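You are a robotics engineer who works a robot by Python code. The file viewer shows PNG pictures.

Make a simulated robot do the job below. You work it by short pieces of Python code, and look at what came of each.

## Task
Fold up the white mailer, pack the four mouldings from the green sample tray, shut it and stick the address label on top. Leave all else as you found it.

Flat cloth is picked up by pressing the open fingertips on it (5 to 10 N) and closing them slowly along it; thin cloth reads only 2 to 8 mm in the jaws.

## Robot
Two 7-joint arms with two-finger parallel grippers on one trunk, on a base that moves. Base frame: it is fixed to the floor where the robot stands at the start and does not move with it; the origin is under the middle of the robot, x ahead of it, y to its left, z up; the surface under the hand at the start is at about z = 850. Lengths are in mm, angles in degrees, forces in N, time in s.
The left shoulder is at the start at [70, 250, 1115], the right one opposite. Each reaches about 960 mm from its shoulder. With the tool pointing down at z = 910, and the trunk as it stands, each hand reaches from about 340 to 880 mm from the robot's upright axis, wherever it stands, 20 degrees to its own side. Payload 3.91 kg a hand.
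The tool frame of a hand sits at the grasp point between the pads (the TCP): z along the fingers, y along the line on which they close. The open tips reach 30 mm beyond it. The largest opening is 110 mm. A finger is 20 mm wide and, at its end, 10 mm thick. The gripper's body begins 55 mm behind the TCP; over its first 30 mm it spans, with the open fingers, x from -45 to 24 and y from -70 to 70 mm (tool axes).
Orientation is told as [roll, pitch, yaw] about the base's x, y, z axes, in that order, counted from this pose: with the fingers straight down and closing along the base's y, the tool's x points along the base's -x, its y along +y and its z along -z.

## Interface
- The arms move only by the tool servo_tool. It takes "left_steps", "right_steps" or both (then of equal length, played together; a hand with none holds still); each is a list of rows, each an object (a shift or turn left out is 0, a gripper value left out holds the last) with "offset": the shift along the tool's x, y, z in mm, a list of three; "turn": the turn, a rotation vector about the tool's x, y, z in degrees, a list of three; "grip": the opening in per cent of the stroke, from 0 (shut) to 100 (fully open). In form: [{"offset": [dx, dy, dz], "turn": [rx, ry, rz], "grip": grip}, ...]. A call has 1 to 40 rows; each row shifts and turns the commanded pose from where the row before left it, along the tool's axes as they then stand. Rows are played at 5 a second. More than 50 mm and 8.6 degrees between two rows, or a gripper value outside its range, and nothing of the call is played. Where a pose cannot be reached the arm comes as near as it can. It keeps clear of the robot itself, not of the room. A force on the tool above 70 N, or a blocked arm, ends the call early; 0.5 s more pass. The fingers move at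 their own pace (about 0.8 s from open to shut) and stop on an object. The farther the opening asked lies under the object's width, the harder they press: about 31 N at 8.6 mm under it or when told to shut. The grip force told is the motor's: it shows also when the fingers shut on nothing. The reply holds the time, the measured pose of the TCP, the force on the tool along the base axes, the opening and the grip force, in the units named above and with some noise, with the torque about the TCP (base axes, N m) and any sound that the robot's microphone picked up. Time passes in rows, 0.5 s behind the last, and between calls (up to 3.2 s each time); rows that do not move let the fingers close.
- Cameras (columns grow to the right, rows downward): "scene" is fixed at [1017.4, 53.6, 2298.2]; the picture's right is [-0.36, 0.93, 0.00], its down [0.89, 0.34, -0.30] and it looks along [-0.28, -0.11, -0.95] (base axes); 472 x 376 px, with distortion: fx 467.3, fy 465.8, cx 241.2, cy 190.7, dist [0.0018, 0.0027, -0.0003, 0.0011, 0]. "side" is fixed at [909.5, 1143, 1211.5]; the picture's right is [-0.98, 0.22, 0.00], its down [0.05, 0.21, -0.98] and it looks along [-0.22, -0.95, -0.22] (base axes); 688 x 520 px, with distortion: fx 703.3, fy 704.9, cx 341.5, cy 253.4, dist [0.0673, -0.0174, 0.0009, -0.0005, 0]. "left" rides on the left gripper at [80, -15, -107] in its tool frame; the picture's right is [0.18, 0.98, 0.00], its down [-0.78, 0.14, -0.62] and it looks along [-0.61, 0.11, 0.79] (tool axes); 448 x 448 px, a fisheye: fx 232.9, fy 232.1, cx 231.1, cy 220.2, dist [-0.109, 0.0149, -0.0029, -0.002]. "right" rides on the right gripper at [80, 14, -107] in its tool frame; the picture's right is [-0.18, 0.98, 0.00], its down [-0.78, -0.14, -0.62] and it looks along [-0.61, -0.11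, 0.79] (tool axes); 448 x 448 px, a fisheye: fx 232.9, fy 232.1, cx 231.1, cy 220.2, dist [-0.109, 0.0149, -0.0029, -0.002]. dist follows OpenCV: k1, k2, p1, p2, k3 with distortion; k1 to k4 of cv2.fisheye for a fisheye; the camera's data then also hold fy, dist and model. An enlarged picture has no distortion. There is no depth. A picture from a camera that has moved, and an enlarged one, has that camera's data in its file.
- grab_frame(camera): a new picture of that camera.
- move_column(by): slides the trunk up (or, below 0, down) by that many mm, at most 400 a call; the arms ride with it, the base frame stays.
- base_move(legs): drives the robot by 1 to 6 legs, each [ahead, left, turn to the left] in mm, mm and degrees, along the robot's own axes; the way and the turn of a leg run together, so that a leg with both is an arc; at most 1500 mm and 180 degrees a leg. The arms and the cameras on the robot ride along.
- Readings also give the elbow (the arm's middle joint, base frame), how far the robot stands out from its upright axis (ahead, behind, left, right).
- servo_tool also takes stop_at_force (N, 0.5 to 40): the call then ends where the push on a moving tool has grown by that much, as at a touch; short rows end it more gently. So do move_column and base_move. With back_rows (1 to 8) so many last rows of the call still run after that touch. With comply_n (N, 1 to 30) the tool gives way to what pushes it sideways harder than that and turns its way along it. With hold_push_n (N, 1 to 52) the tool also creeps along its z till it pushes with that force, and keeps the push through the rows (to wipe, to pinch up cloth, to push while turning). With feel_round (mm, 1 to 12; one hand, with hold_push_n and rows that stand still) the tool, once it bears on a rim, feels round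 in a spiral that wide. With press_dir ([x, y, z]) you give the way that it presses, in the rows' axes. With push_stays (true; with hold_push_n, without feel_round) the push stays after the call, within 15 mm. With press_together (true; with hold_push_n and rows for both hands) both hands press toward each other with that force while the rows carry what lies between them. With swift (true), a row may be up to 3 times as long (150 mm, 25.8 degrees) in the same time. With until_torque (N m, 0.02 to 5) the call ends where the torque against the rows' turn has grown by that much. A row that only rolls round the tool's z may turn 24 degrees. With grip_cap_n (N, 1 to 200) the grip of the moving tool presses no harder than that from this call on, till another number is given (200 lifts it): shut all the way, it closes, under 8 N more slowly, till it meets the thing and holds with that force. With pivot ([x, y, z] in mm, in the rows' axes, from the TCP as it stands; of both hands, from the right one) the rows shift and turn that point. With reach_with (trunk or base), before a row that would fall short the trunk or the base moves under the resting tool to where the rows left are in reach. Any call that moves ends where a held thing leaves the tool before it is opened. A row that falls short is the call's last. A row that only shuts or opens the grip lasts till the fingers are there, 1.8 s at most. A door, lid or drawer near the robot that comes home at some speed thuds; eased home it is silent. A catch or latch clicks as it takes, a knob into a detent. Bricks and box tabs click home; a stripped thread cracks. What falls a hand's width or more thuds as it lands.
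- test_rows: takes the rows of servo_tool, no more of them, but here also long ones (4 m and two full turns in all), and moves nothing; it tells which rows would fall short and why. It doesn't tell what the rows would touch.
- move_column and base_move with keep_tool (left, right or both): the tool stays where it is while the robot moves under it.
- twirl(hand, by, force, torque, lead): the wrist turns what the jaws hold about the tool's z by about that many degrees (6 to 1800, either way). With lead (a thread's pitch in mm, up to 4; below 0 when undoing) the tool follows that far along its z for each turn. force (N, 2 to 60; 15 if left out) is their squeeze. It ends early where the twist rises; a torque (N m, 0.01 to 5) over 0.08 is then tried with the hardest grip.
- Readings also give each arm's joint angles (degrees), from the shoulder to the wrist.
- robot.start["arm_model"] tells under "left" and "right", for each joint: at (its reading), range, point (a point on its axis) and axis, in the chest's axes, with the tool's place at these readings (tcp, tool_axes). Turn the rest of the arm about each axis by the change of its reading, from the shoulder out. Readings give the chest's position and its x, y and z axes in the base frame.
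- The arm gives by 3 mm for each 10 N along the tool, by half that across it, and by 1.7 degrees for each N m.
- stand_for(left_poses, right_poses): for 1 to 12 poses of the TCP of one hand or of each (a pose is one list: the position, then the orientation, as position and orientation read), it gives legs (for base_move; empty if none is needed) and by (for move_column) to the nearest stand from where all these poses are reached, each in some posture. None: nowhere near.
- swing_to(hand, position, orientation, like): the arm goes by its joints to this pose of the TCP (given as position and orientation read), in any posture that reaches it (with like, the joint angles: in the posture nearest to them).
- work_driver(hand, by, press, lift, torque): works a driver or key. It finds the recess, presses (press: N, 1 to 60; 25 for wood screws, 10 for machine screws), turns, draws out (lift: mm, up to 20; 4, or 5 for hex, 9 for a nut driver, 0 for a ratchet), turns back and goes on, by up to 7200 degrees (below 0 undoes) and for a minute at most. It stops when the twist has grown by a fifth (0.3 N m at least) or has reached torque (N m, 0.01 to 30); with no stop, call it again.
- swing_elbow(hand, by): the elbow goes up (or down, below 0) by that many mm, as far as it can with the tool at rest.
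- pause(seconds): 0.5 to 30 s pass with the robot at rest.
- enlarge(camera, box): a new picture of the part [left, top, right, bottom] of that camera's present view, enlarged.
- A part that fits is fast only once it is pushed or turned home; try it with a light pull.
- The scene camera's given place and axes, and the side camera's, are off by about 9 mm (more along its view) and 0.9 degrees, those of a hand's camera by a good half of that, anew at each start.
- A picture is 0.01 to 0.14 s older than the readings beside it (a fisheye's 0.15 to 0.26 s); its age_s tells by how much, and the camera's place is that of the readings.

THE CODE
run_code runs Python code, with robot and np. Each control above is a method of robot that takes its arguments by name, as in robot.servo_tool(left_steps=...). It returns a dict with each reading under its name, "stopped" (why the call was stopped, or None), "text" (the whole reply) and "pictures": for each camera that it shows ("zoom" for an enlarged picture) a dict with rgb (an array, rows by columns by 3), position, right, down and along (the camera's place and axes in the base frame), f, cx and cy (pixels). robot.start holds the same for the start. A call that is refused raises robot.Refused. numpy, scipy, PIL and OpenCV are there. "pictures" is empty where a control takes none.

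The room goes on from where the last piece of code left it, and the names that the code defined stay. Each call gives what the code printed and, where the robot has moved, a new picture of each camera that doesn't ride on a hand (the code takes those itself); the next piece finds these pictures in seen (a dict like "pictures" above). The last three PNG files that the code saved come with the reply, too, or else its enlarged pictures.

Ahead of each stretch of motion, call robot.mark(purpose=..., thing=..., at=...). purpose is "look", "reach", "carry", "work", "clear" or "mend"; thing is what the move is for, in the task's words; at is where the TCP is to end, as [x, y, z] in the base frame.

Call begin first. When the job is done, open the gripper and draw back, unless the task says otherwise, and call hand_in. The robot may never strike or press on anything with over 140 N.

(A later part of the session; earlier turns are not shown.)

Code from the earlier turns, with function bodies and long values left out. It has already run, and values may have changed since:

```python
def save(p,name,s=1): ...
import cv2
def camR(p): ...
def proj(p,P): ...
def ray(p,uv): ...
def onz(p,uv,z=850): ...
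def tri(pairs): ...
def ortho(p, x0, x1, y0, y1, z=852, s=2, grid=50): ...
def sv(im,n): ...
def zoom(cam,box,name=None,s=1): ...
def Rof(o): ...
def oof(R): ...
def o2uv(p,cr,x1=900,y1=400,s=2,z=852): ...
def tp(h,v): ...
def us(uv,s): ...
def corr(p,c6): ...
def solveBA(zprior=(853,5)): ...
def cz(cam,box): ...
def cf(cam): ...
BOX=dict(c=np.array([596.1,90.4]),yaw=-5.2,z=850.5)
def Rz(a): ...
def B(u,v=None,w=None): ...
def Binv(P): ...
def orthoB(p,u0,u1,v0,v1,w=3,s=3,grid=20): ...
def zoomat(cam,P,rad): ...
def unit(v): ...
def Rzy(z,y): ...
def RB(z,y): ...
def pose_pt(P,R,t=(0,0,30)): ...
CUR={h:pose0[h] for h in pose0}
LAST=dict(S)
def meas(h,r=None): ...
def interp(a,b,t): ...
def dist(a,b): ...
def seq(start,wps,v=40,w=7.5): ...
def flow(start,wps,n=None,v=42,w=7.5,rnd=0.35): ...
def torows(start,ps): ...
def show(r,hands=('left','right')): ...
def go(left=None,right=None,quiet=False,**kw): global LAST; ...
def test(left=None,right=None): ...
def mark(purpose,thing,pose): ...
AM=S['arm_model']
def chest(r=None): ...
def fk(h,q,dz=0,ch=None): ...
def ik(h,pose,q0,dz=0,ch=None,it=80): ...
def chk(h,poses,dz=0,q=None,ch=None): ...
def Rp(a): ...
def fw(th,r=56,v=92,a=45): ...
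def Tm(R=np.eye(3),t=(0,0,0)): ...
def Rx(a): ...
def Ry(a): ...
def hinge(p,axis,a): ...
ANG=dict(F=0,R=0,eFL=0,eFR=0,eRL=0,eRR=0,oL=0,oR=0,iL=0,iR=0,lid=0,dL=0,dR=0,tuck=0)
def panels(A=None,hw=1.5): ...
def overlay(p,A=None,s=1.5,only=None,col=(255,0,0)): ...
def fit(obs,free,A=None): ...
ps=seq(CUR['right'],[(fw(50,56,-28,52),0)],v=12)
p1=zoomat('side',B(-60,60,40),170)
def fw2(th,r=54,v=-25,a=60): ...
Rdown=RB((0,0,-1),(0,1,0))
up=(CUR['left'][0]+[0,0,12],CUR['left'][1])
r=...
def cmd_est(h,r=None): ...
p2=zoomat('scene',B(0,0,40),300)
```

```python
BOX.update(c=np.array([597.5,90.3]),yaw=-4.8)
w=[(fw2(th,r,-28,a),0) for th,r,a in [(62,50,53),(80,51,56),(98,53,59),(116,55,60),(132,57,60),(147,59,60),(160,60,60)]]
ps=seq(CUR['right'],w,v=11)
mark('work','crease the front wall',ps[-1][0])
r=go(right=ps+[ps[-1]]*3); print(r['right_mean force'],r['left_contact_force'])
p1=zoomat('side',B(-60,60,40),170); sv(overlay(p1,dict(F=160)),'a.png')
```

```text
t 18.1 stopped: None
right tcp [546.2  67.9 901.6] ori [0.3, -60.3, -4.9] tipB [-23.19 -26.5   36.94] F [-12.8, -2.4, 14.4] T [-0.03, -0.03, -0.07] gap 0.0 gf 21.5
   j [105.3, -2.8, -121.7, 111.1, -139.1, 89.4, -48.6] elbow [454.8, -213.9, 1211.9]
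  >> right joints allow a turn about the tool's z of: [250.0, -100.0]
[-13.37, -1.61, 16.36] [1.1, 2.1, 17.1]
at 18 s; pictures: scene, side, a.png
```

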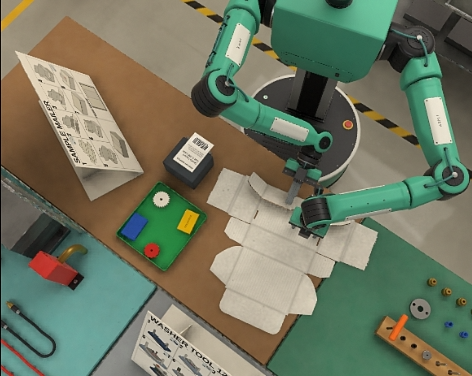

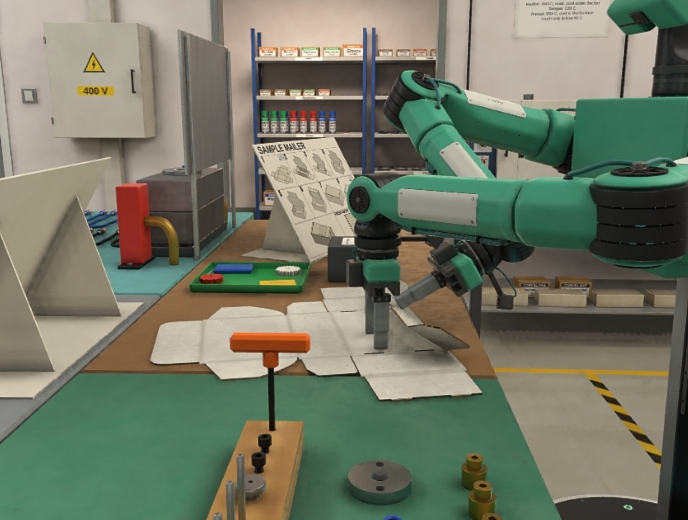

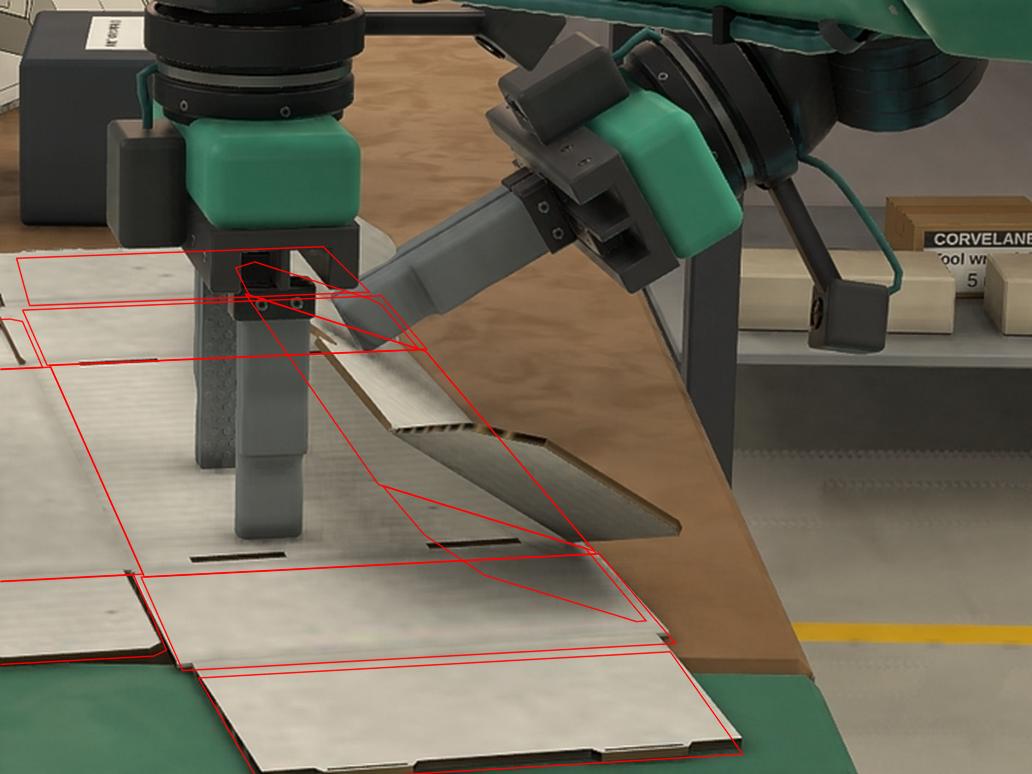

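```python
p2=zoomat('scene',B(-30,-20,30),200); save(p2,'b.png',2.5)
save(cf('right'),'c.png',2)
w=[(fw2(th,r,-28,a),0) for th,r,a in [(147,59,60),(132,57,60),(116,55,60),(98,53,59),(80,51,56),(60,50,53)]]
ps=seq(CUR['right'],w,v=16)
mark('clear','front wall',ps[-1][0])
r=go(right=ps+[ps[-1]]*2); print(r['right_mean force'],r['left_contact_force'])
p1=zoomat('side',B(-60,60,40),170); sv(overlay(p1,dict(F=80)),'a.png')
```

```text
t 21.0 stopped: None
right tcp [464.5  74.1 908.2] ori [-0.3, -53.4, -4.5] tipB [-107.09  -27.3    40.51] F [-0.9, 0.5, 0.4] T [0.01, -0.04, 0.03] gap 0.0 gf 21.7
   j [105.4, -4.7, -115.5, 119.6, -130.1, 95.5, -45.1] elbow [456.1, -198.3, 1210.0]
  >> right joints allow a turn about the tool's z of: [240.0, -110.0]
[-0.04, 0.02, -0.55] [0.4, 1.4, 18.2]
at 21 s; pictures: scene, side, b.png, c.png, a.png
```

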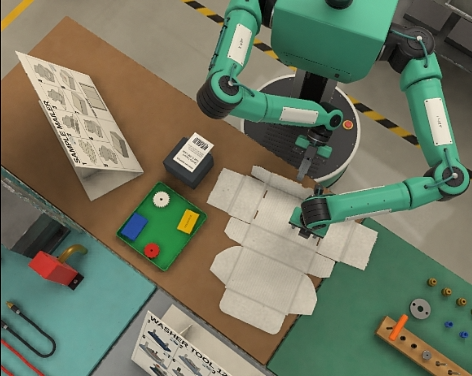

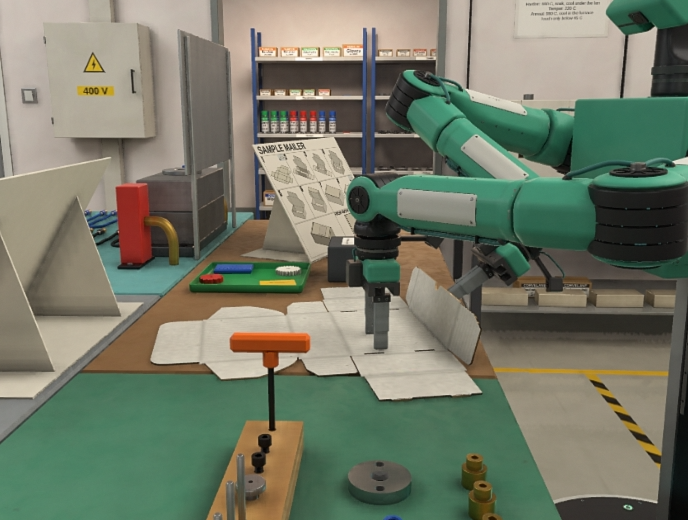

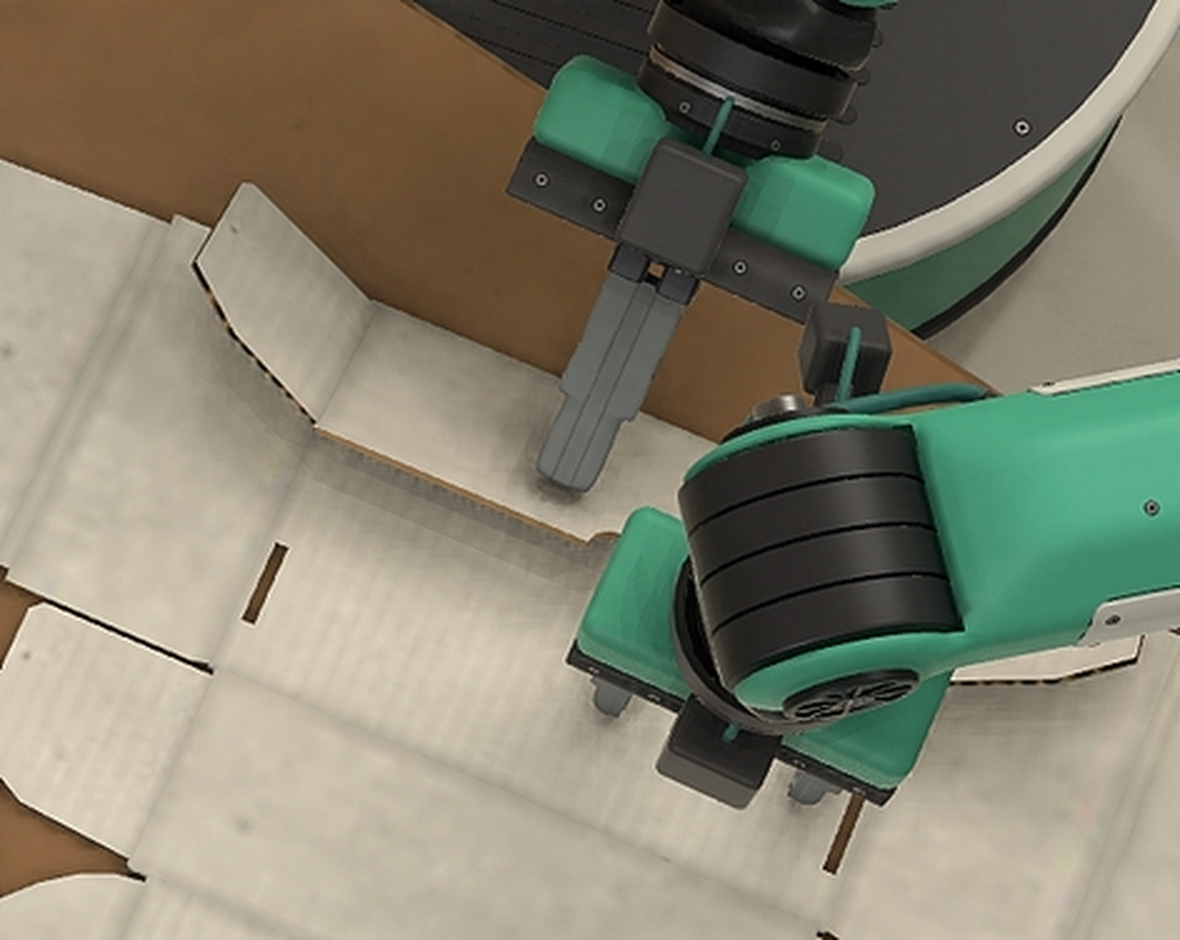

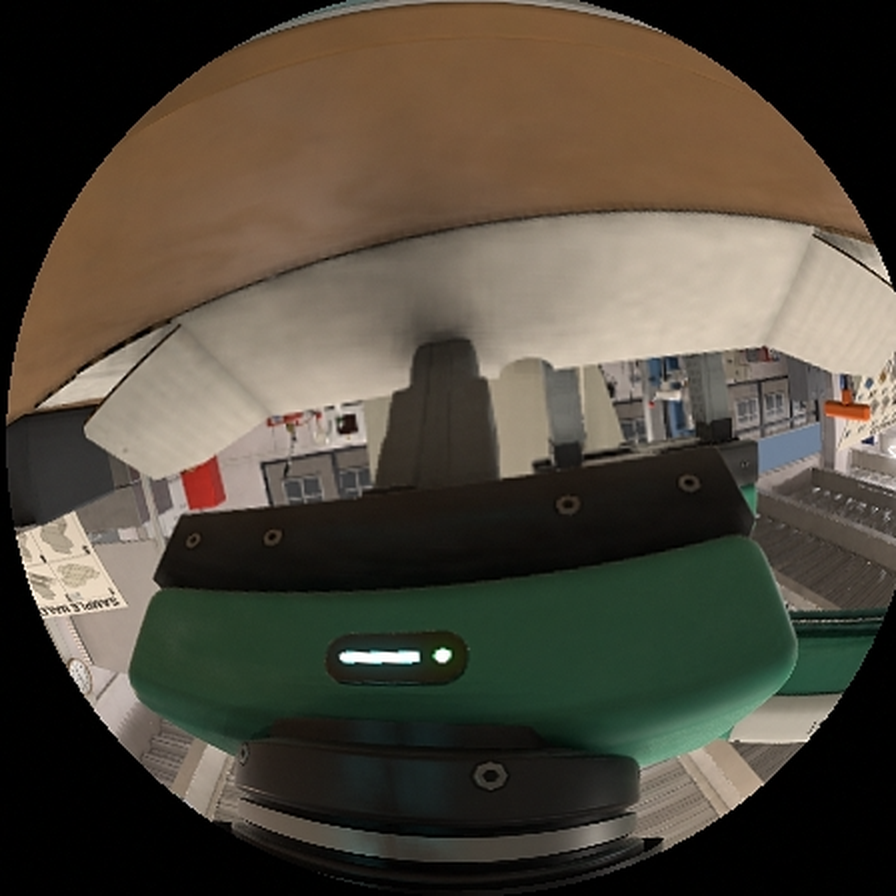

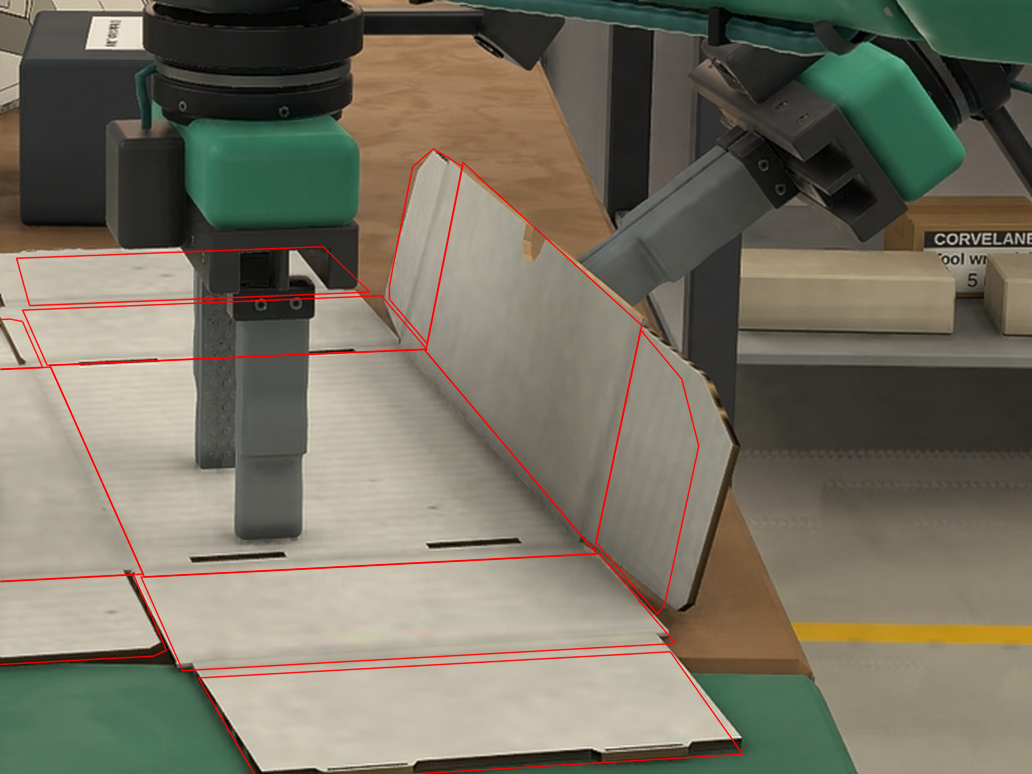

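```python
def boxpts(x,y,z,st=5):
    g=[np.linspace(a,b,max(2,int(np.ceil(abs(b-a)/st))+1)) for a,b in (x,y,z)]
    X=np.stack(np.meshgrid(*g,indexing='ij'),-1); m=np.ones(X.shape[:3],bool); m[1:-1,1:-1,1:-1]=False
    return X[m]
def cylpts(r,z0,z1,st=8):
    a=np.linspace(0,2*np.pi,int(2*np.pi*r/st),endpoint=False); zz=np.linspace(z0,z1,int(abs(z1-z0)/st)+2)
    return np.array([[r*np.cos(t),r*np.sin(t),z] for t in a for z in zz])
_sp=np.random.default_rng(0).normal(size=(500,3)); _sp/=np.linalg.norm(_sp,axis=1)[:,None]
def handparts(h,gap):
    g=gap/2; cy=-15 if h=='left' else 14; P={}
    for n,s in (('f+',1),('f-',-1)):
        P[n]=np.vstack([boxpts((-10,10),(s*g,s*(g+10)),(0,30),2.5),boxpts((-11,11),(s*g,s*(g+14)),(-43,0),3),boxpts((-13,13),(s*g,s*(g+16)),(-55,-43),4)])
    P['body']=np.vstack([boxpts((-24,24),(-58,58),(-108,-55)),boxpts((-45,-24),(-18,18),(-100,-58))])
    P['wrist']=np.vstack([cylpts(35,-150,-108),_sp*55+[0,0,-190]])
    P['cam']=np.vstack([boxpts((72,104),(cy-16,cy+16),(-136,-100),8),boxpts((33,80),(cy/2-5,cy/2+5),(-135,-123),8)])
    return P
def polydist(Q,poly):
    o=poly[0]; e1=unit(poly[1]-o); n=unit(np.cross(poly[1]-o,poly[-1]-o)); e2=np.cross(n,e1)
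    p2=np.stack([(poly-o)@e1,(poly-o)@e2],1); q=np.stack([(Q-o)@e1,(Q-o)@e2],1); hgt=(Q-o)@n
    dmin=np.full(len(Q),1e9); cr=[]
    for i in range(len(p2)):
        a=p2[i]; d=p2[(i+1)%len(p2)]-a; t=np.clip((q-a)@d/(d@d),0,1)
        dmin=np.minimum(dmin,np.linalg.norm(q-a-t[:,None]*d,axis=1)); cr.append(d[0]*(q-a)[:,1]-d[1]*(q-a)[:,0])
    cr=np.array(cr); ins=(cr>=0).all(0)|(cr<=0).all(0); dmin[ins]=0
    return np.hypot(dmin,hgt)-1.5
from scipy.spatial import cKDTree
OBST={}
def hpts(h,pose,gap): return {n:p@pose[1].T+pose[0] for n,p in handparts(h,gap).items()}
def armpts(h,pose,q=None):
    q,e,pts=ik(h,pose,q if q is not None else LAST[h+'_joint angles'],it=40)
    return np.vstack([_sp[:60]*52+pts[5]+(pts[3]-pts[5])*t for t in np.linspace(.15,1,10)]),q,e
def clear(h,pose,gap,A=None,other=None,lim=10,arm=False,skip=()):
    H=hpts(h,pose,gap); P=panels(A); out=[]
    if arm:
        H['arm'],q,e=armpts(h,pose); rg=np.array(AM[h]['range']); out.append('ik%.0f/%.0f m%.0f'%(e[0],e[1],np.minimum(q-rg[:,0],rg[:,1]-q).min()))
    tr=None
    if other is not None:
        oh='left' if h=='right' else 'right'; tr=cKDTree(np.vstack(list(hpts(oh,other[0],other[1]).values())))
    for n,W in H.items():
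        Q=Binv(W)
        for k,poly in P.items():
            if k in skip: continue
            d=polydist(Q,poly).min()
            if d<lim: out.append('%s~%s %.0f'%(n,k,d))
        if Q[:,2].min()<lim: out.append('%s~table %.0f'%(n,Q[:,2].min()))
        for k,(c,R,hs) in OBST.items():
            d=np.linalg.norm(np.maximum(np.abs((W-c)@R)-hs,0),axis=1).min()
            if d<lim*2: out.append('%s~%s %.0f'%(n,k,d))
        if tr is not None:
            d=tr.query(W)[0].min()
            if d<lim*3: out.append('%s~OTHER %.0f'%(n,d))
    return '; '.join(out)
p2=zoomat('scene',B(60,0,20),330); sv(overlay(p2,dict(F=78),2.5),'b.png')
p3=zoomat('scene',B(60,-380,20),220); save(p3,'a.png',2.5)
p4=cz('side',[180,215,420,310]); save(p4,'c.png',2)
```

```text
at 21 s; pictures: b.png, a.png, c.png
```

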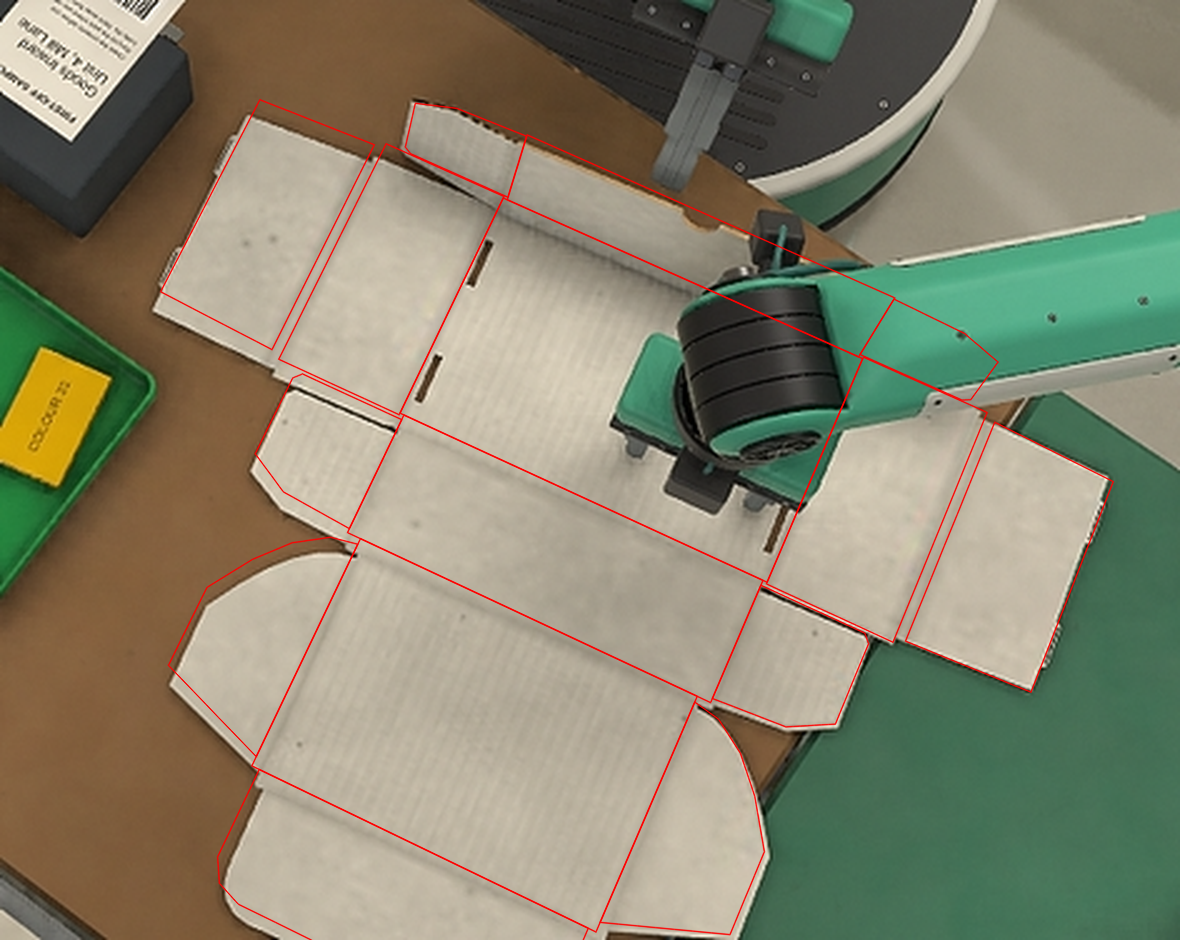

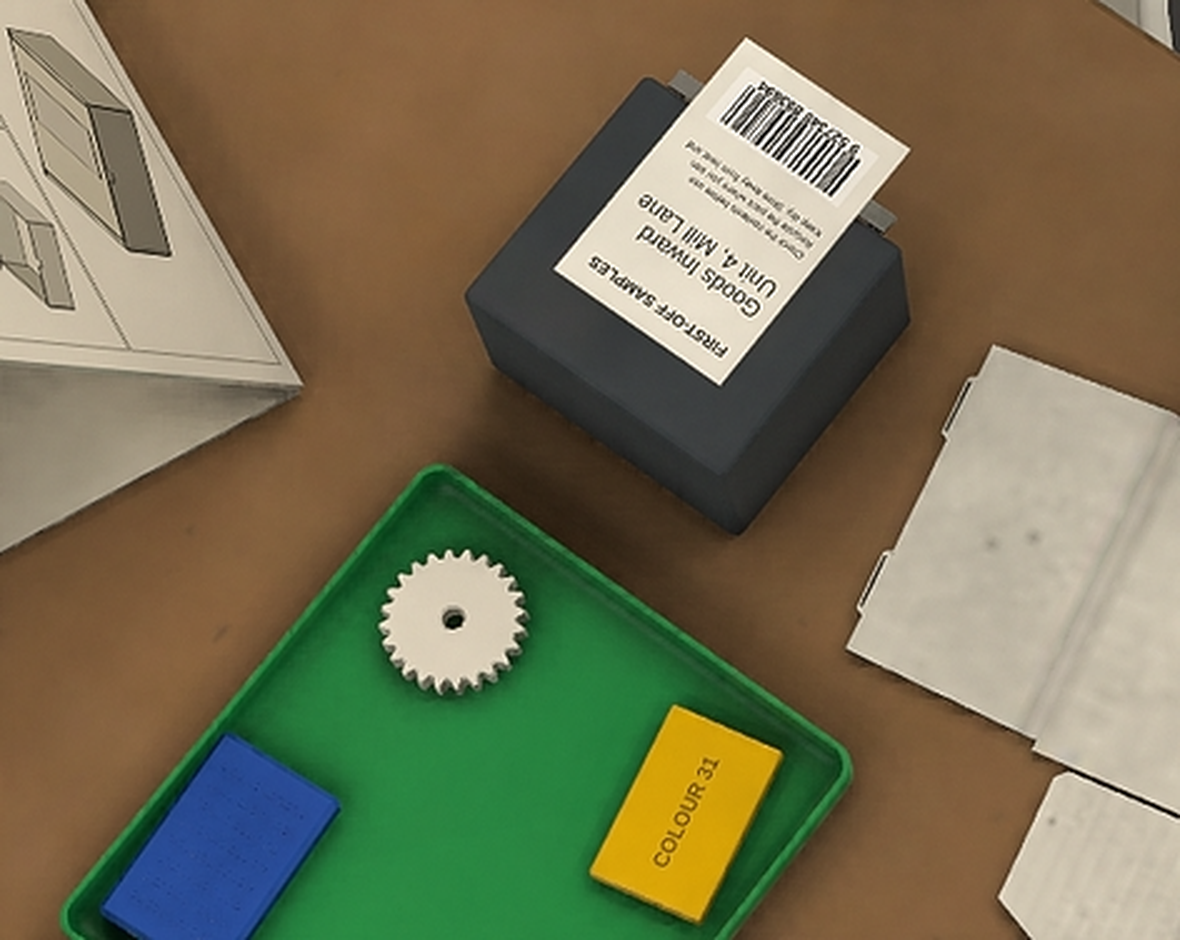

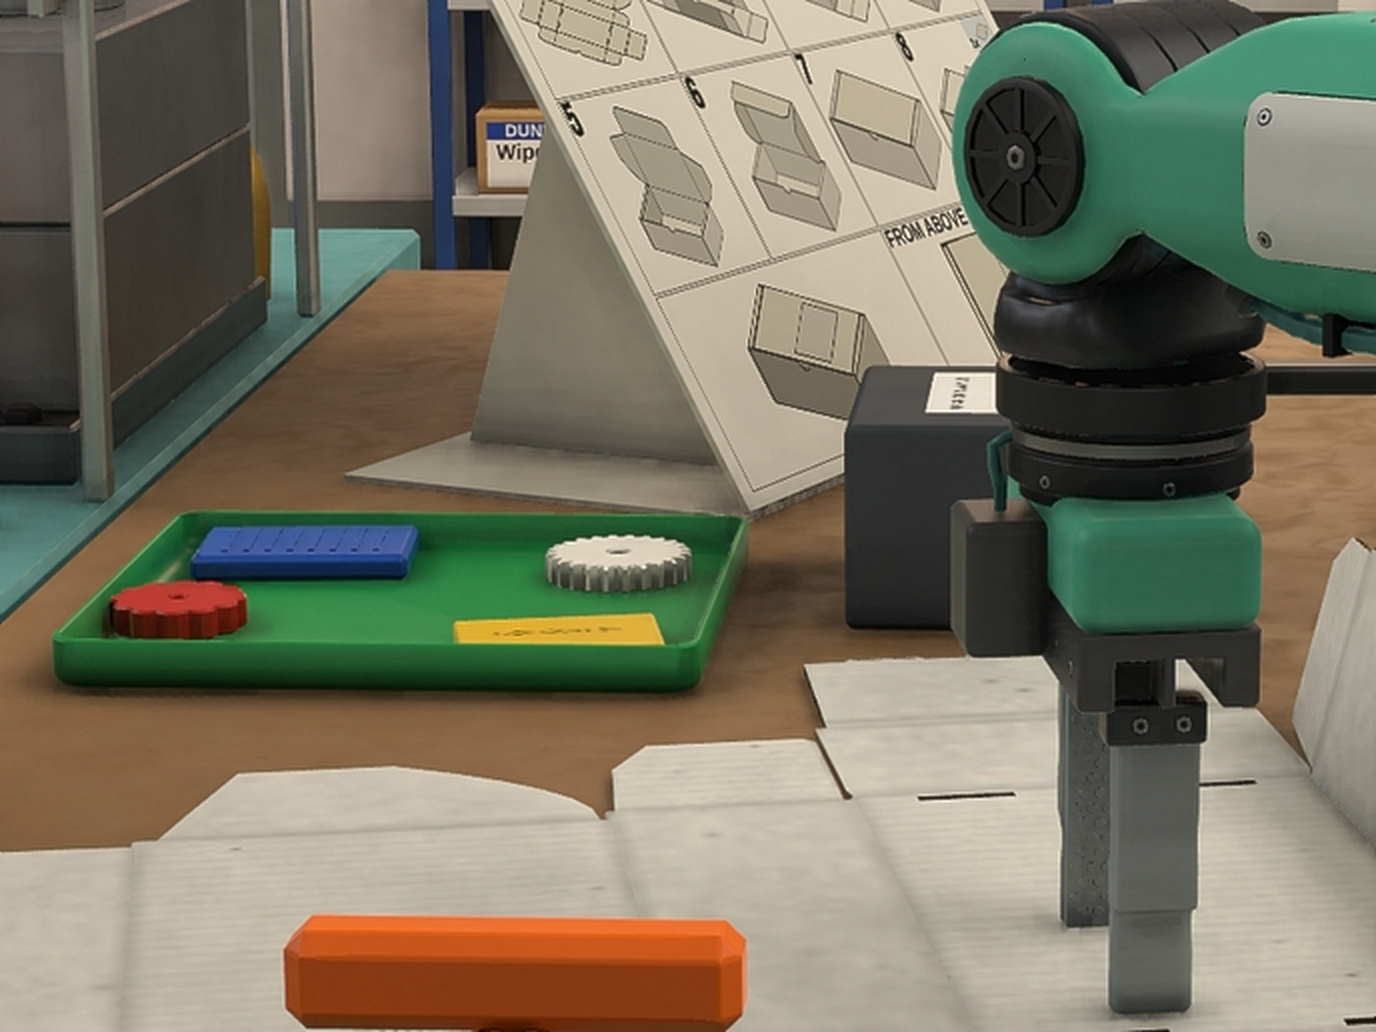

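```python
o=fit([(p2,(247,115),2.5,'iR',1),(p2,(153,309),2.5,'iR',2),(p2,(1109,481),2.5,'iL',1),(p2,(1032,692),2.5,'iL',2),(p2,(169,683),2.5,'dR',5),(p2,(737,938),2.5,'dL',5),(p2,(521,141),2.5,'F',1),(p2,(412,101),2.5,'eFR',3)],['F','x','y','yaw','eFR'],dict(F=70))
BOX.update(c=np.array([o['x'],o['y']]),yaw=o['yaw']); ANG.update(F=o['F'],eFR=o['eFR'],eFL=o['eFR'])
# dispenser top corner (near the tray, box side), label corners, tray corners
print('disp',tri([(p3,us((724,474),2.5)),(p4,us((848,427),2))]))
print('label',tri([(p3,us((722,384),2.5)),(p4,us((926,412),2))]),tri([(p3,us((555,268),2.5)),(p4,us((933,373),2))]))
print('tray',tri([(p3,us((850,772),2.5)),(p4,us((703,646),2))]),tri([(p3,us((437,466),2.5)),(p4,us((746,517),2))]))
print('gear',tri([(p3,us((453,618),2.5)),(p4,us((620,551),2))]))
print('yellow',tri([(p3,us((674,706),2.5)),(p4,us((652,614),2))]),tri([(p3,us((591,872),2.5)),(p4,us((454,621),2))]))
print('blue',tri([(p3,us((338,799),2.5)),(p4,us((404,556),2))]),tri([(p3,us((230,735),2.5)),(p4,us((415,527),2))]))
```

```text
{'F': np.float64(75.4), 'x': np.float64(602.9), 'y': np.float64(89.4), 'yaw': np.float64(-3.6), 'eFR': np.float64(-7.1)} res [0.94 0.15 1.03 0.1  0.33 1.75 1.15 0.3 ]
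disp (array([ 626.24, -234.43,  924.52]), [np.float64(0.24855328267665744), np.float64(0.24855328267653848)])
label (array([ 595.26, -247.75,  925.84]), [np.float64(0.15091204306799152), np.float64(0.15091204306794623)]) (array([ 575.56, -321.26,  925.55]), [np.float64(0.48276843507218375), np.float64(0.48276843507206635)])
tray (array([ 695.39, -160.27,  867.25]), [np.float64(3.978110443483348), np.float64(3.978110443483473)]) (array([ 643.85, -347.25,  867.79]), [np.float64(0.9145464040791371), np.float64(0.9145464040792187)])
gear (array([ 695.66, -319.3 ,  863.94]), [np.float64(0.2296545857425013), np.float64(0.22965458574258907)])
yellow (array([ 697.65, -230.9 ,  861.8 ]), [np.float64(0.15480831816871318), np.float64(0.15480831816884563)]) (array([ 766.01, -235.03,  862.29]), [np.float64(0.15636576296524327), np.float64(0.1563657629654988)])
blue (array([ 773.69, -331.06,  863.65]), [np.float64(0.310207068957543), np.float64(0.31020706895775785)]) (array([ 765.27, -377.56,  863.7 ]), [np.float64(0.003286630760223667), np.float64(0.003286630760056055)])
at 21 s; pictures: none, as the robot has not moved
```

```python
def obb(cs,z0,z1):
    cs=np.array([c[:2] for c in cs]); c=cs.mean(0); e=unit(np.r_[cs[0]-cs[1]+cs[3]-cs[2],0]); R=np.column_stack([e,np.cross([0,0,1],e),[0,0,1]])
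    hs=np.abs((cs-c)@R[:2,:2]).max(0); return (np.r_[c,(z0+z1)/2],R,np.r_[hs,(z1-z0)/2])
dc=[onz(p3,us(x,2.5),925.5) for x in [(724,474),(903,255),(648,78),(465,297)]]; print(np.array(dc))
lc=[onz(p3,us(x,2.5),925.7) for x in [(722,384),(910,150),(747,38),(555,268)]]; print(np.array(lc))
OBST['disp']=obb(dc,850,926); OBST['label']=obb(lc,924,927)
p5=zoomat('scene',np.array([770,-280,860.]),190); save(p5,'a.png',2.5)
def tipB(P,R): return pose_pt(B(*P),R)
Rdown=RB((0,0,-1),(0,1,0))
def earpos(pol,k=-1,s=-1,r=46,uh=74,w=7):
    t=np.radians(pol); return (k*(uh-r*np.sin(t)),s*(110.5+r*np.cos(t)),w)
Lp=(meas('left'),61)
wp=[tipB((-125,-100,35),RB((0.45,0,-1),(0,1,0))),tipB((-122,-150,9),Rdown)]+[tipB(earpos(a),Rdown) for a in (-20,0,30,60,90,110,128)]
for ps_,e in zip(wp,(-7,-7,15,25,50,80,105,130,146)): print(np.round(Binv(ps_[0])),clear('right',ps_,0,dict(eFR=e),Lp,arm=True))
```

```text
[[ 626.26 -234.2   925.5 ]
 [ 525.91 -205.36  925.5 ]
 [ 494.05 -318.62  925.5 ]
 [ 596.84 -347.18  925.5 ]]
[[ 595.07 -247.76  925.7 ]
 [ 486.76 -218.07  925.7 ]
 [ 466.4  -290.65  925.7 ]
 [ 575.11 -321.18  925.7 ]]
[-137. -100.   62.] ik0/0 m21
[-122. -150.   39.] ik0/0 m29; f+~table 9; f-~table 9
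[ -90. -154.   37.] ik0/0 m34; f+~eFR -1; f+~oR 8; f+~table 7; f-~eFR -0; f-~oR 8; f-~table 7
[ -74. -156.   37.] ik0/0 m36; f+~eFR -1; f+~oR 4; f+~table 7; f-~eFR -1; f-~oR 4; f-~table 7
[ -51. -150.   37.] ik0/0 m36; f+~eFR -1; f+~oR 4; f+~table 7; f-~eFR -1; f-~oR 4; f-~table 7
[ -34. -134.   37.] ik0/0 m36; f+~eFR -1; f+~oR 4; f+~table 7; f-~oR 4; f-~table 7
[ -28. -111.   37.] ik0/0 m36; f+~base 4; f+~eFR -1; f+~oR 5; f+~table 7; f-~base 4; f-~eFR 8; f-~oR 4; f-~table 7
[-31. -95.  37.] ik0/0 m36; f+~base 4; f+~eFR -0; f+~table 7; f-~base 4; f-~eFR 7; f-~oR 8; f-~table 7
[-38. -82.  37.] ik0/0 m36; f+~base 4; f+~eFR -1; f+~table 7; f-~base 4; f-~eFR 4; f-~table 7; body~OTHER 25
at 21 s; pictures: a.png
```

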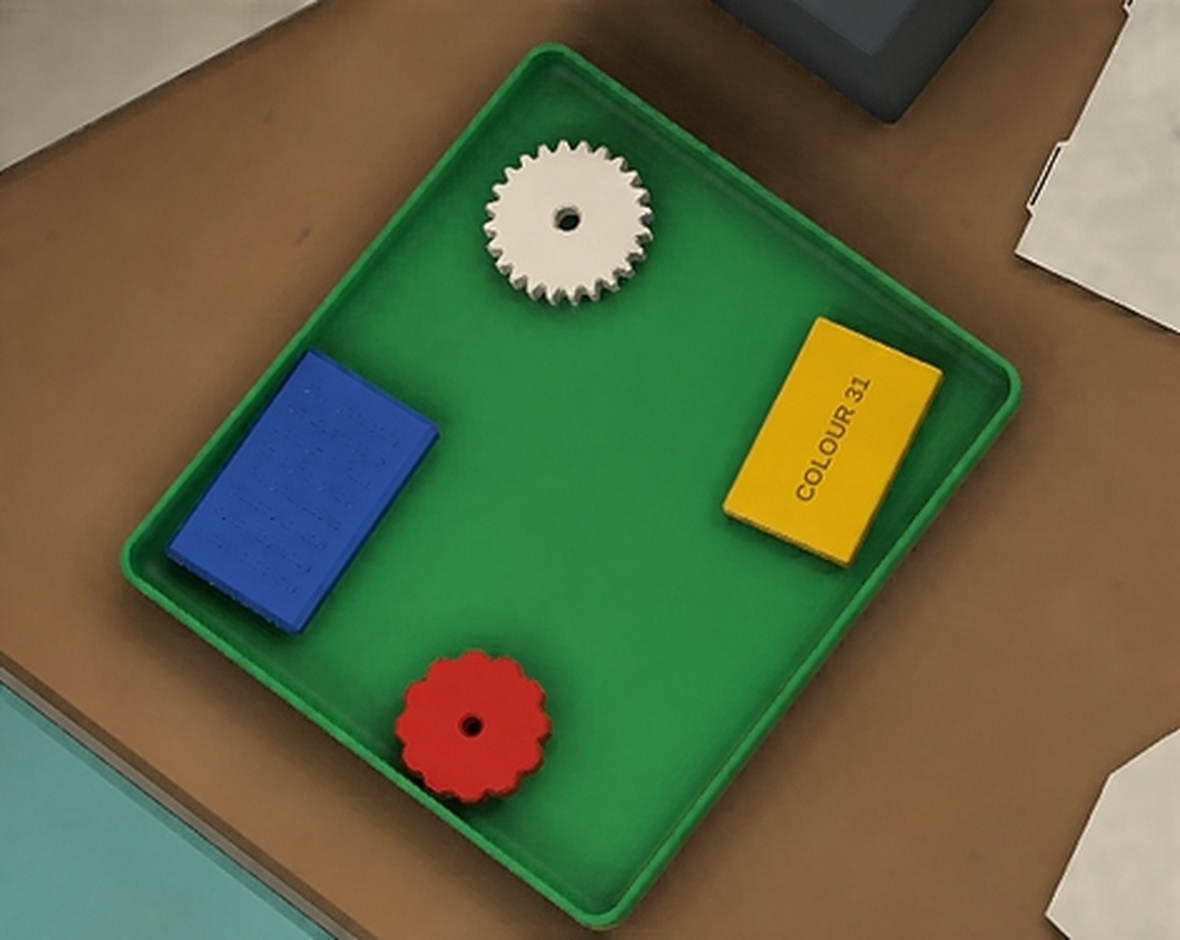

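```python
tc=[onz(p5,us(x,2.5),867.5) for x in [(1027,376),(545,36),(114,563),(607,936)]]; print(np.array(tc))
OBST['tray']=obb(tc,850,868)
a=flow(CUR['right'],[(wp[0],0),(wp[1],0)])
b=seq(wp[1],[(tipB(earpos(x),Rdown),0) for x in (-22,0,20,40,60,80,98,114,128)],v=18)
mark('reach','front right ear',wp[1]); 
test(right=a+b)
mark('work','fold the front right ear in',b[-1][0])
r=go(right=a+b+[b[-1]]*3); print(r['right_mean force'],r['left_contact_force'])
p2=zoomat('scene',B(-40,-90,40),110); sv(overlay(p2,dict(eFR=146),2.5),'b.png')
save(cf('right'),'c.png',2)
```

```text
[[ 693.46 -160.24  867.5 ]
 [ 642.45 -349.85  867.5 ]
 [ 851.03 -406.49  867.5 ]
 [ 903.89 -215.14  867.5 ]]
every row is in reach
t 25.7 stopped: None
right tcp [562.7  10.3 889.7] ori [0.0, -0.4, -3.8] tipB [-34.99 -81.47   9.9 ] F [1.4, -0.9, 0.1] T [0.0, -0.02, -0.02] gap 0.0 gf 20.6
   j [97.4, 15.6, -103.9, 94.4, -84.2, 77.6, -99.0] elbow [457.7, -337.4, 1158.1]
  >> right joints allow a turn about the tool's z of: [290.0, -70.0]
[1.08, -0.87, 0.08] [3.3, 1.1, 17.8]
at 26 s; pictures: scene, side, b.png, c.png
```

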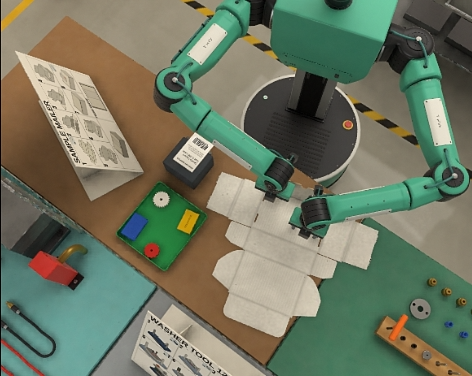

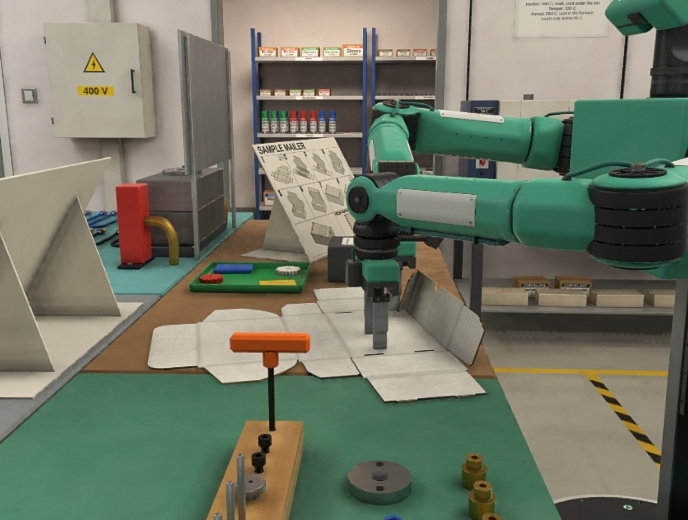

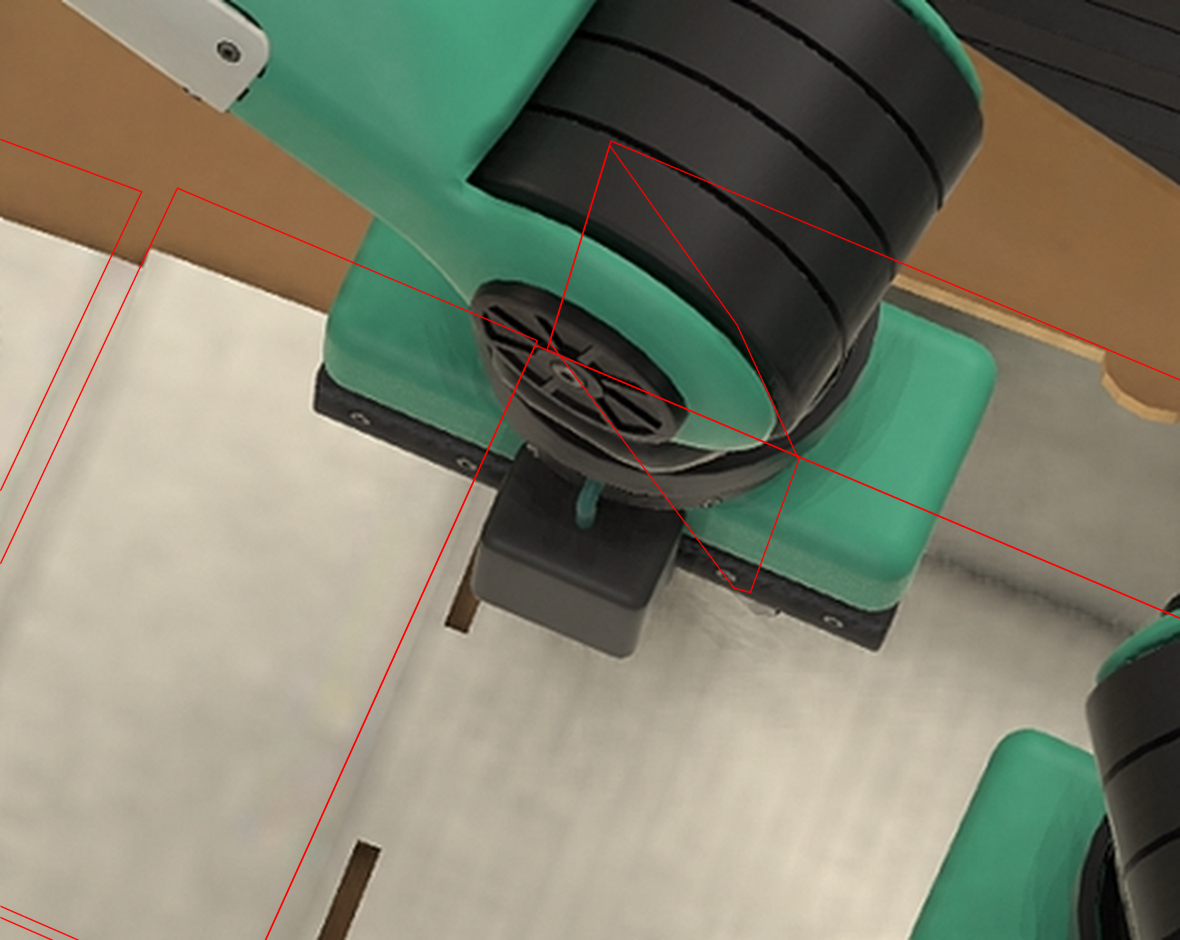

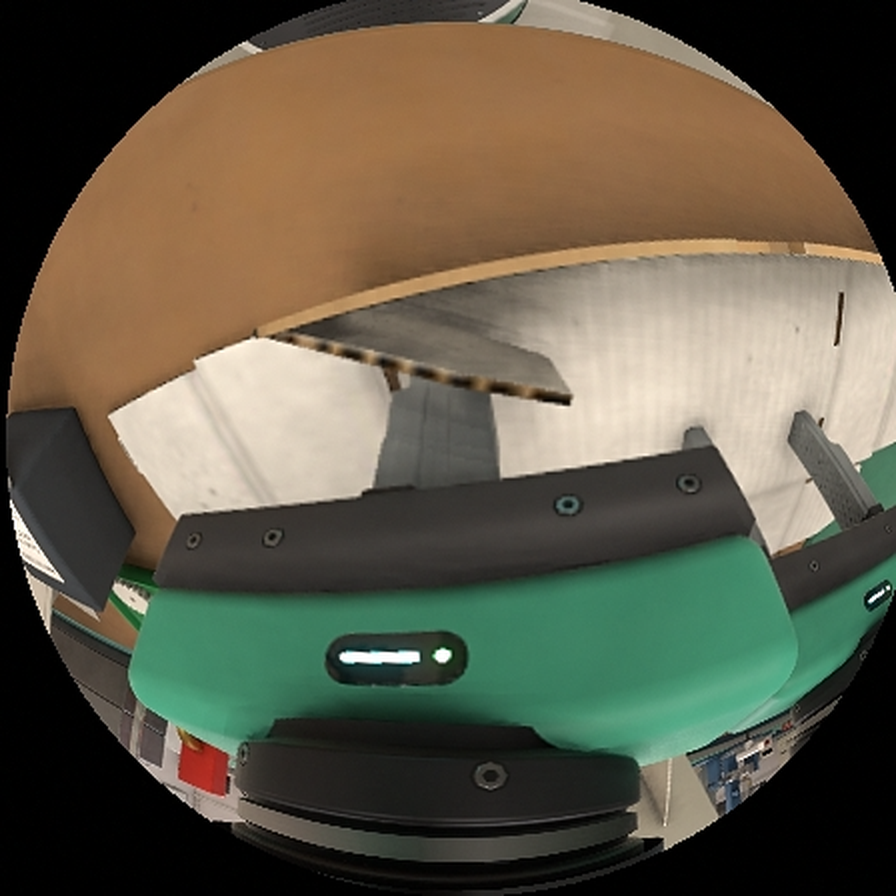

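```python
print(CUR['right'][0]-meas('right')[0],dist(CUR['right'],meas('right')))
print(LAST['text'])
def slotfit(cams=('scene',),verbose=True,mind=25):
    """find the dark slots near their predicted places and refit the box pose"""
    A=[];Q=[]
    for cam in cams:
        for su,sv_ in ((1,1),(-1,1),(1,-1),(-1,-1)):
            c=np.array([su*37.5,sv_*107.]); 
            try: p=zoomat(cam,B(c[0],c[1],3),60)
            except Exception as e: continue
            im=orthoB(p,c[0]-35,c[0]+35,c[1]-20,c[1]+20,w=2.5,s=4,grid=0).astype(float)
            g=im.mean(2); m=((g<0.55*np.percentile(g,80))&(im[...,0]>im[...,2]*1.25)).astype(np.uint8)
            n,lab,st,ce=cv2.connectedComponentsWithStats(m)
            for i in range(1,n):
                if 100<st[i,3]<132 and 9<st[i,2]<34:
                    u=c[0]+35-(st[i,1]+st[i,3]/2-.5)/4; v=c[1]+20-ce[i,0]/4
                    A.append(c); Q.append(B(u,v,0)[:2]); 
                    if verbose: print(cam,c,round(u,1),round(v,1))
    return np.array(A),np.array(Q)
def setbox(A,Q):
    a=A-A.mean(0); q=Q-Q.mean(0); yaw=np.degrees(np.arctan2((a[:,0]*q[:,1]-a[:,1]*q[:,0]).sum(),(a*q).sum()))
    BOX.update(yaw=yaw,c=Q.mean(0)-Rz(yaw)[:2,:2]@A.mean(0)); print(BOX)
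A_,Q_=slotfit()
p2=zoomat('scene',B(60,0,20),330); sv(overlay(p2,dict(eFR=146),2.5),'b.png')
p1=zoomat('side',B(-60,0,40),150); save(p1,'a.png',1.5)
```

```text
[-2.59 -0.55 -2.9 ] (np.float64(3.930124592374176), np.float64(0.45861267703947234))
time: 25.7
left_position: [630.3, 142.5, 882.3]
left_orientation: [0.0, -0.4, -4.7]
left_contact_force: [3.3, 1.1, 17.8]
left_mean force: [3.27, 1.3, 17.81]
left_wrist_torque: [0.1, -0.08, 0.13]
left_finger_gap: 60.3
left_gripper_force: 0.1
left_joint angles: [85.2, 32.5, -88.6, 91.2, -94.5, 88.6, -126.0]
left_elbow: [418.2, 451.9, 1084.5]
right_position: [562.7, 10.3, 889.7]
right_orientation: [0.0, -0.4, -3.8]
right_contact_force: [1.4, -0.9, 0.1]
right_mean force: [1.08, -0.87, 0.08]
right_wrist_torque: [0.0, -0.02, -0.02]
right_finger_gap: 0.0
right_gripper_force: 20.6
right_joint angles: [97.4, 15.6, -103.9, 94.4, -84.2, 77.6, -99.0]
right_elbow: [457.7, -337.4, 1158.1]
right joints allow a turn about the tool's z of: [290.0, -70.0]
trunk travel left (down, up): [-549.0, 391.0]
robot x, y, heading: [2.6, 4.2, 0.1]
stands out: [684.0, 290.0, 520.0, 410.0]
chest position: [3.7, 1.1, 1111.0]
chest axes: [[1.0, 0.0001, -0.0034], [-0.0001, 1.0, -0.0003], [0.0034, 0.0003, 1.0]]
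scene [ 37.5 107. ] 40.4 111.1
scene [  37.5 -107. ] 48.4 -101.6
at 26 s; pictures: b.png, a.png
```

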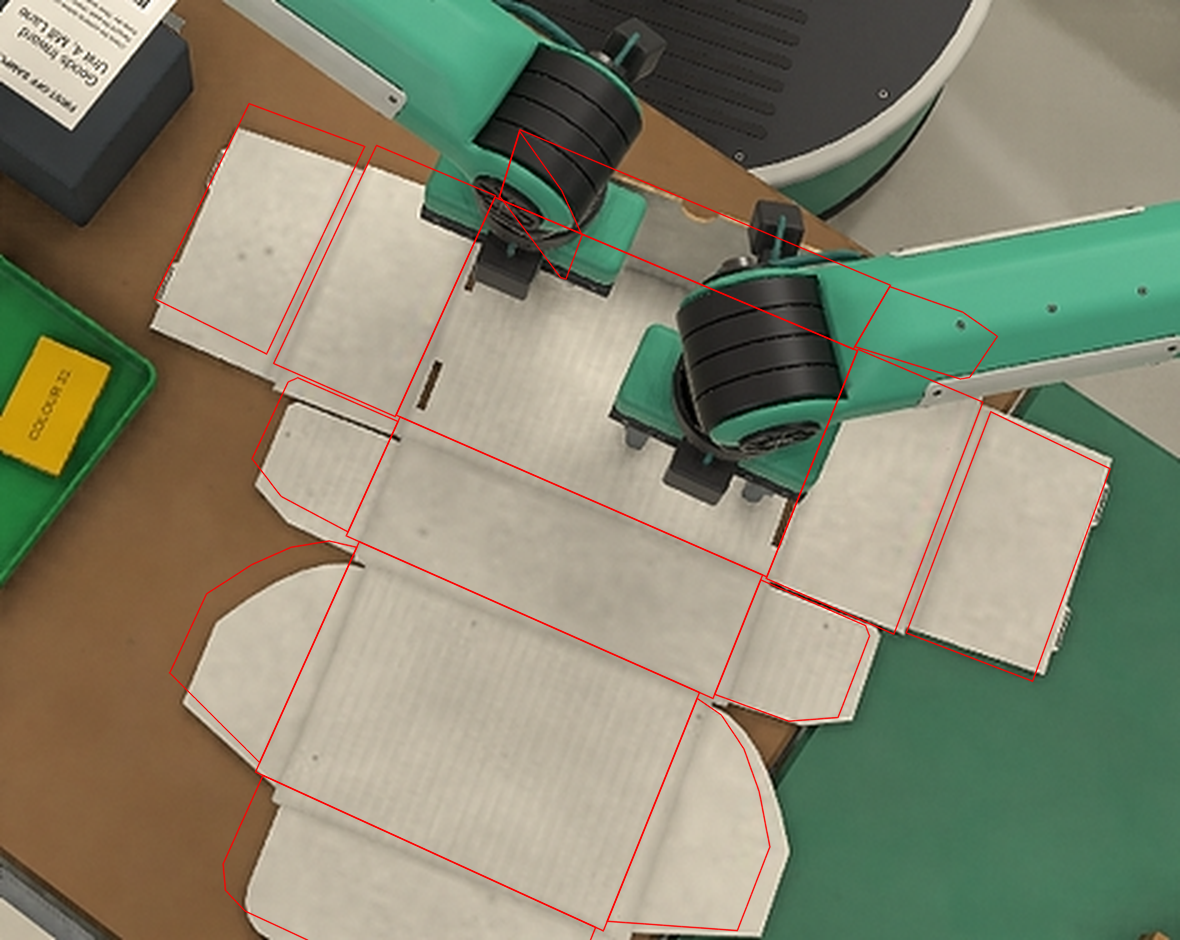

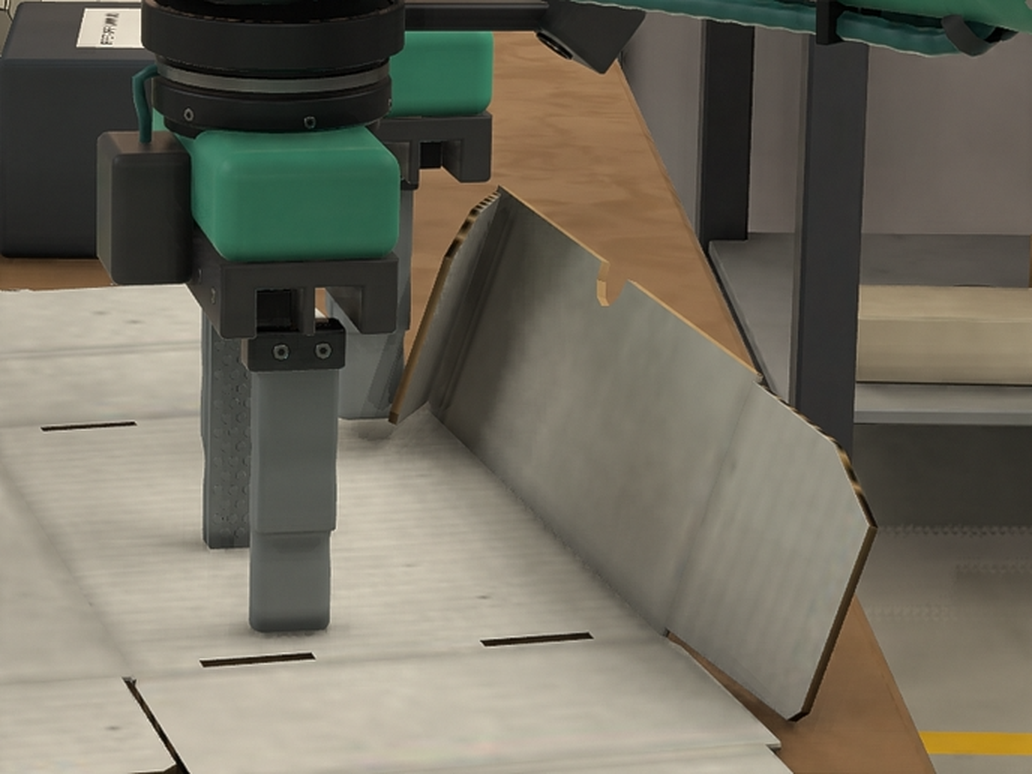

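```python
setbox(A_,Q_)
pr=cf('right')
o=fit([(p2,(239,128),2.5,'iR',1),(p2,(149,326),2.5,'iR',2),(p2,(1112,459),2.5,'iL',1),(p2,(1044,675),2.5,'iL',2),(p2,(183,703),2.5,'dR',5),(p2,(760,938),2.5,'dL',5),
 (p1,(502,187),1.5,'F',1),(p1,(762,380),1.5,'F',2),(p1,(873,525),1.5,'eFL',3),(p1,(393,418),1.5,'eFR',2),(pr,(570,400),2,'eFR',3),(pr,(258,334),2,'F',1)],['F','x','y','yaw','eFR','eFL'],dict(eFR=146))
```

```text
{'c': array([610.01,  92.34]), 'yaw': np.float64(-1.4221908204001308), 'z': 849.8}
{'F': np.float64(71.3), 'x': np.float64(608.4), 'y': np.float64(91.8), 'yaw': np.float64(-1.2), 'eFR': np.float64(152.1), 'eFL': np.float64(-8.8)} res [1.13 0.65 0.32 0.26 0.66 0.65 0.57 0.56 1.65 1.64 0.45 0.61]
at 26 s; pictures: none, as the robot has not moved
```

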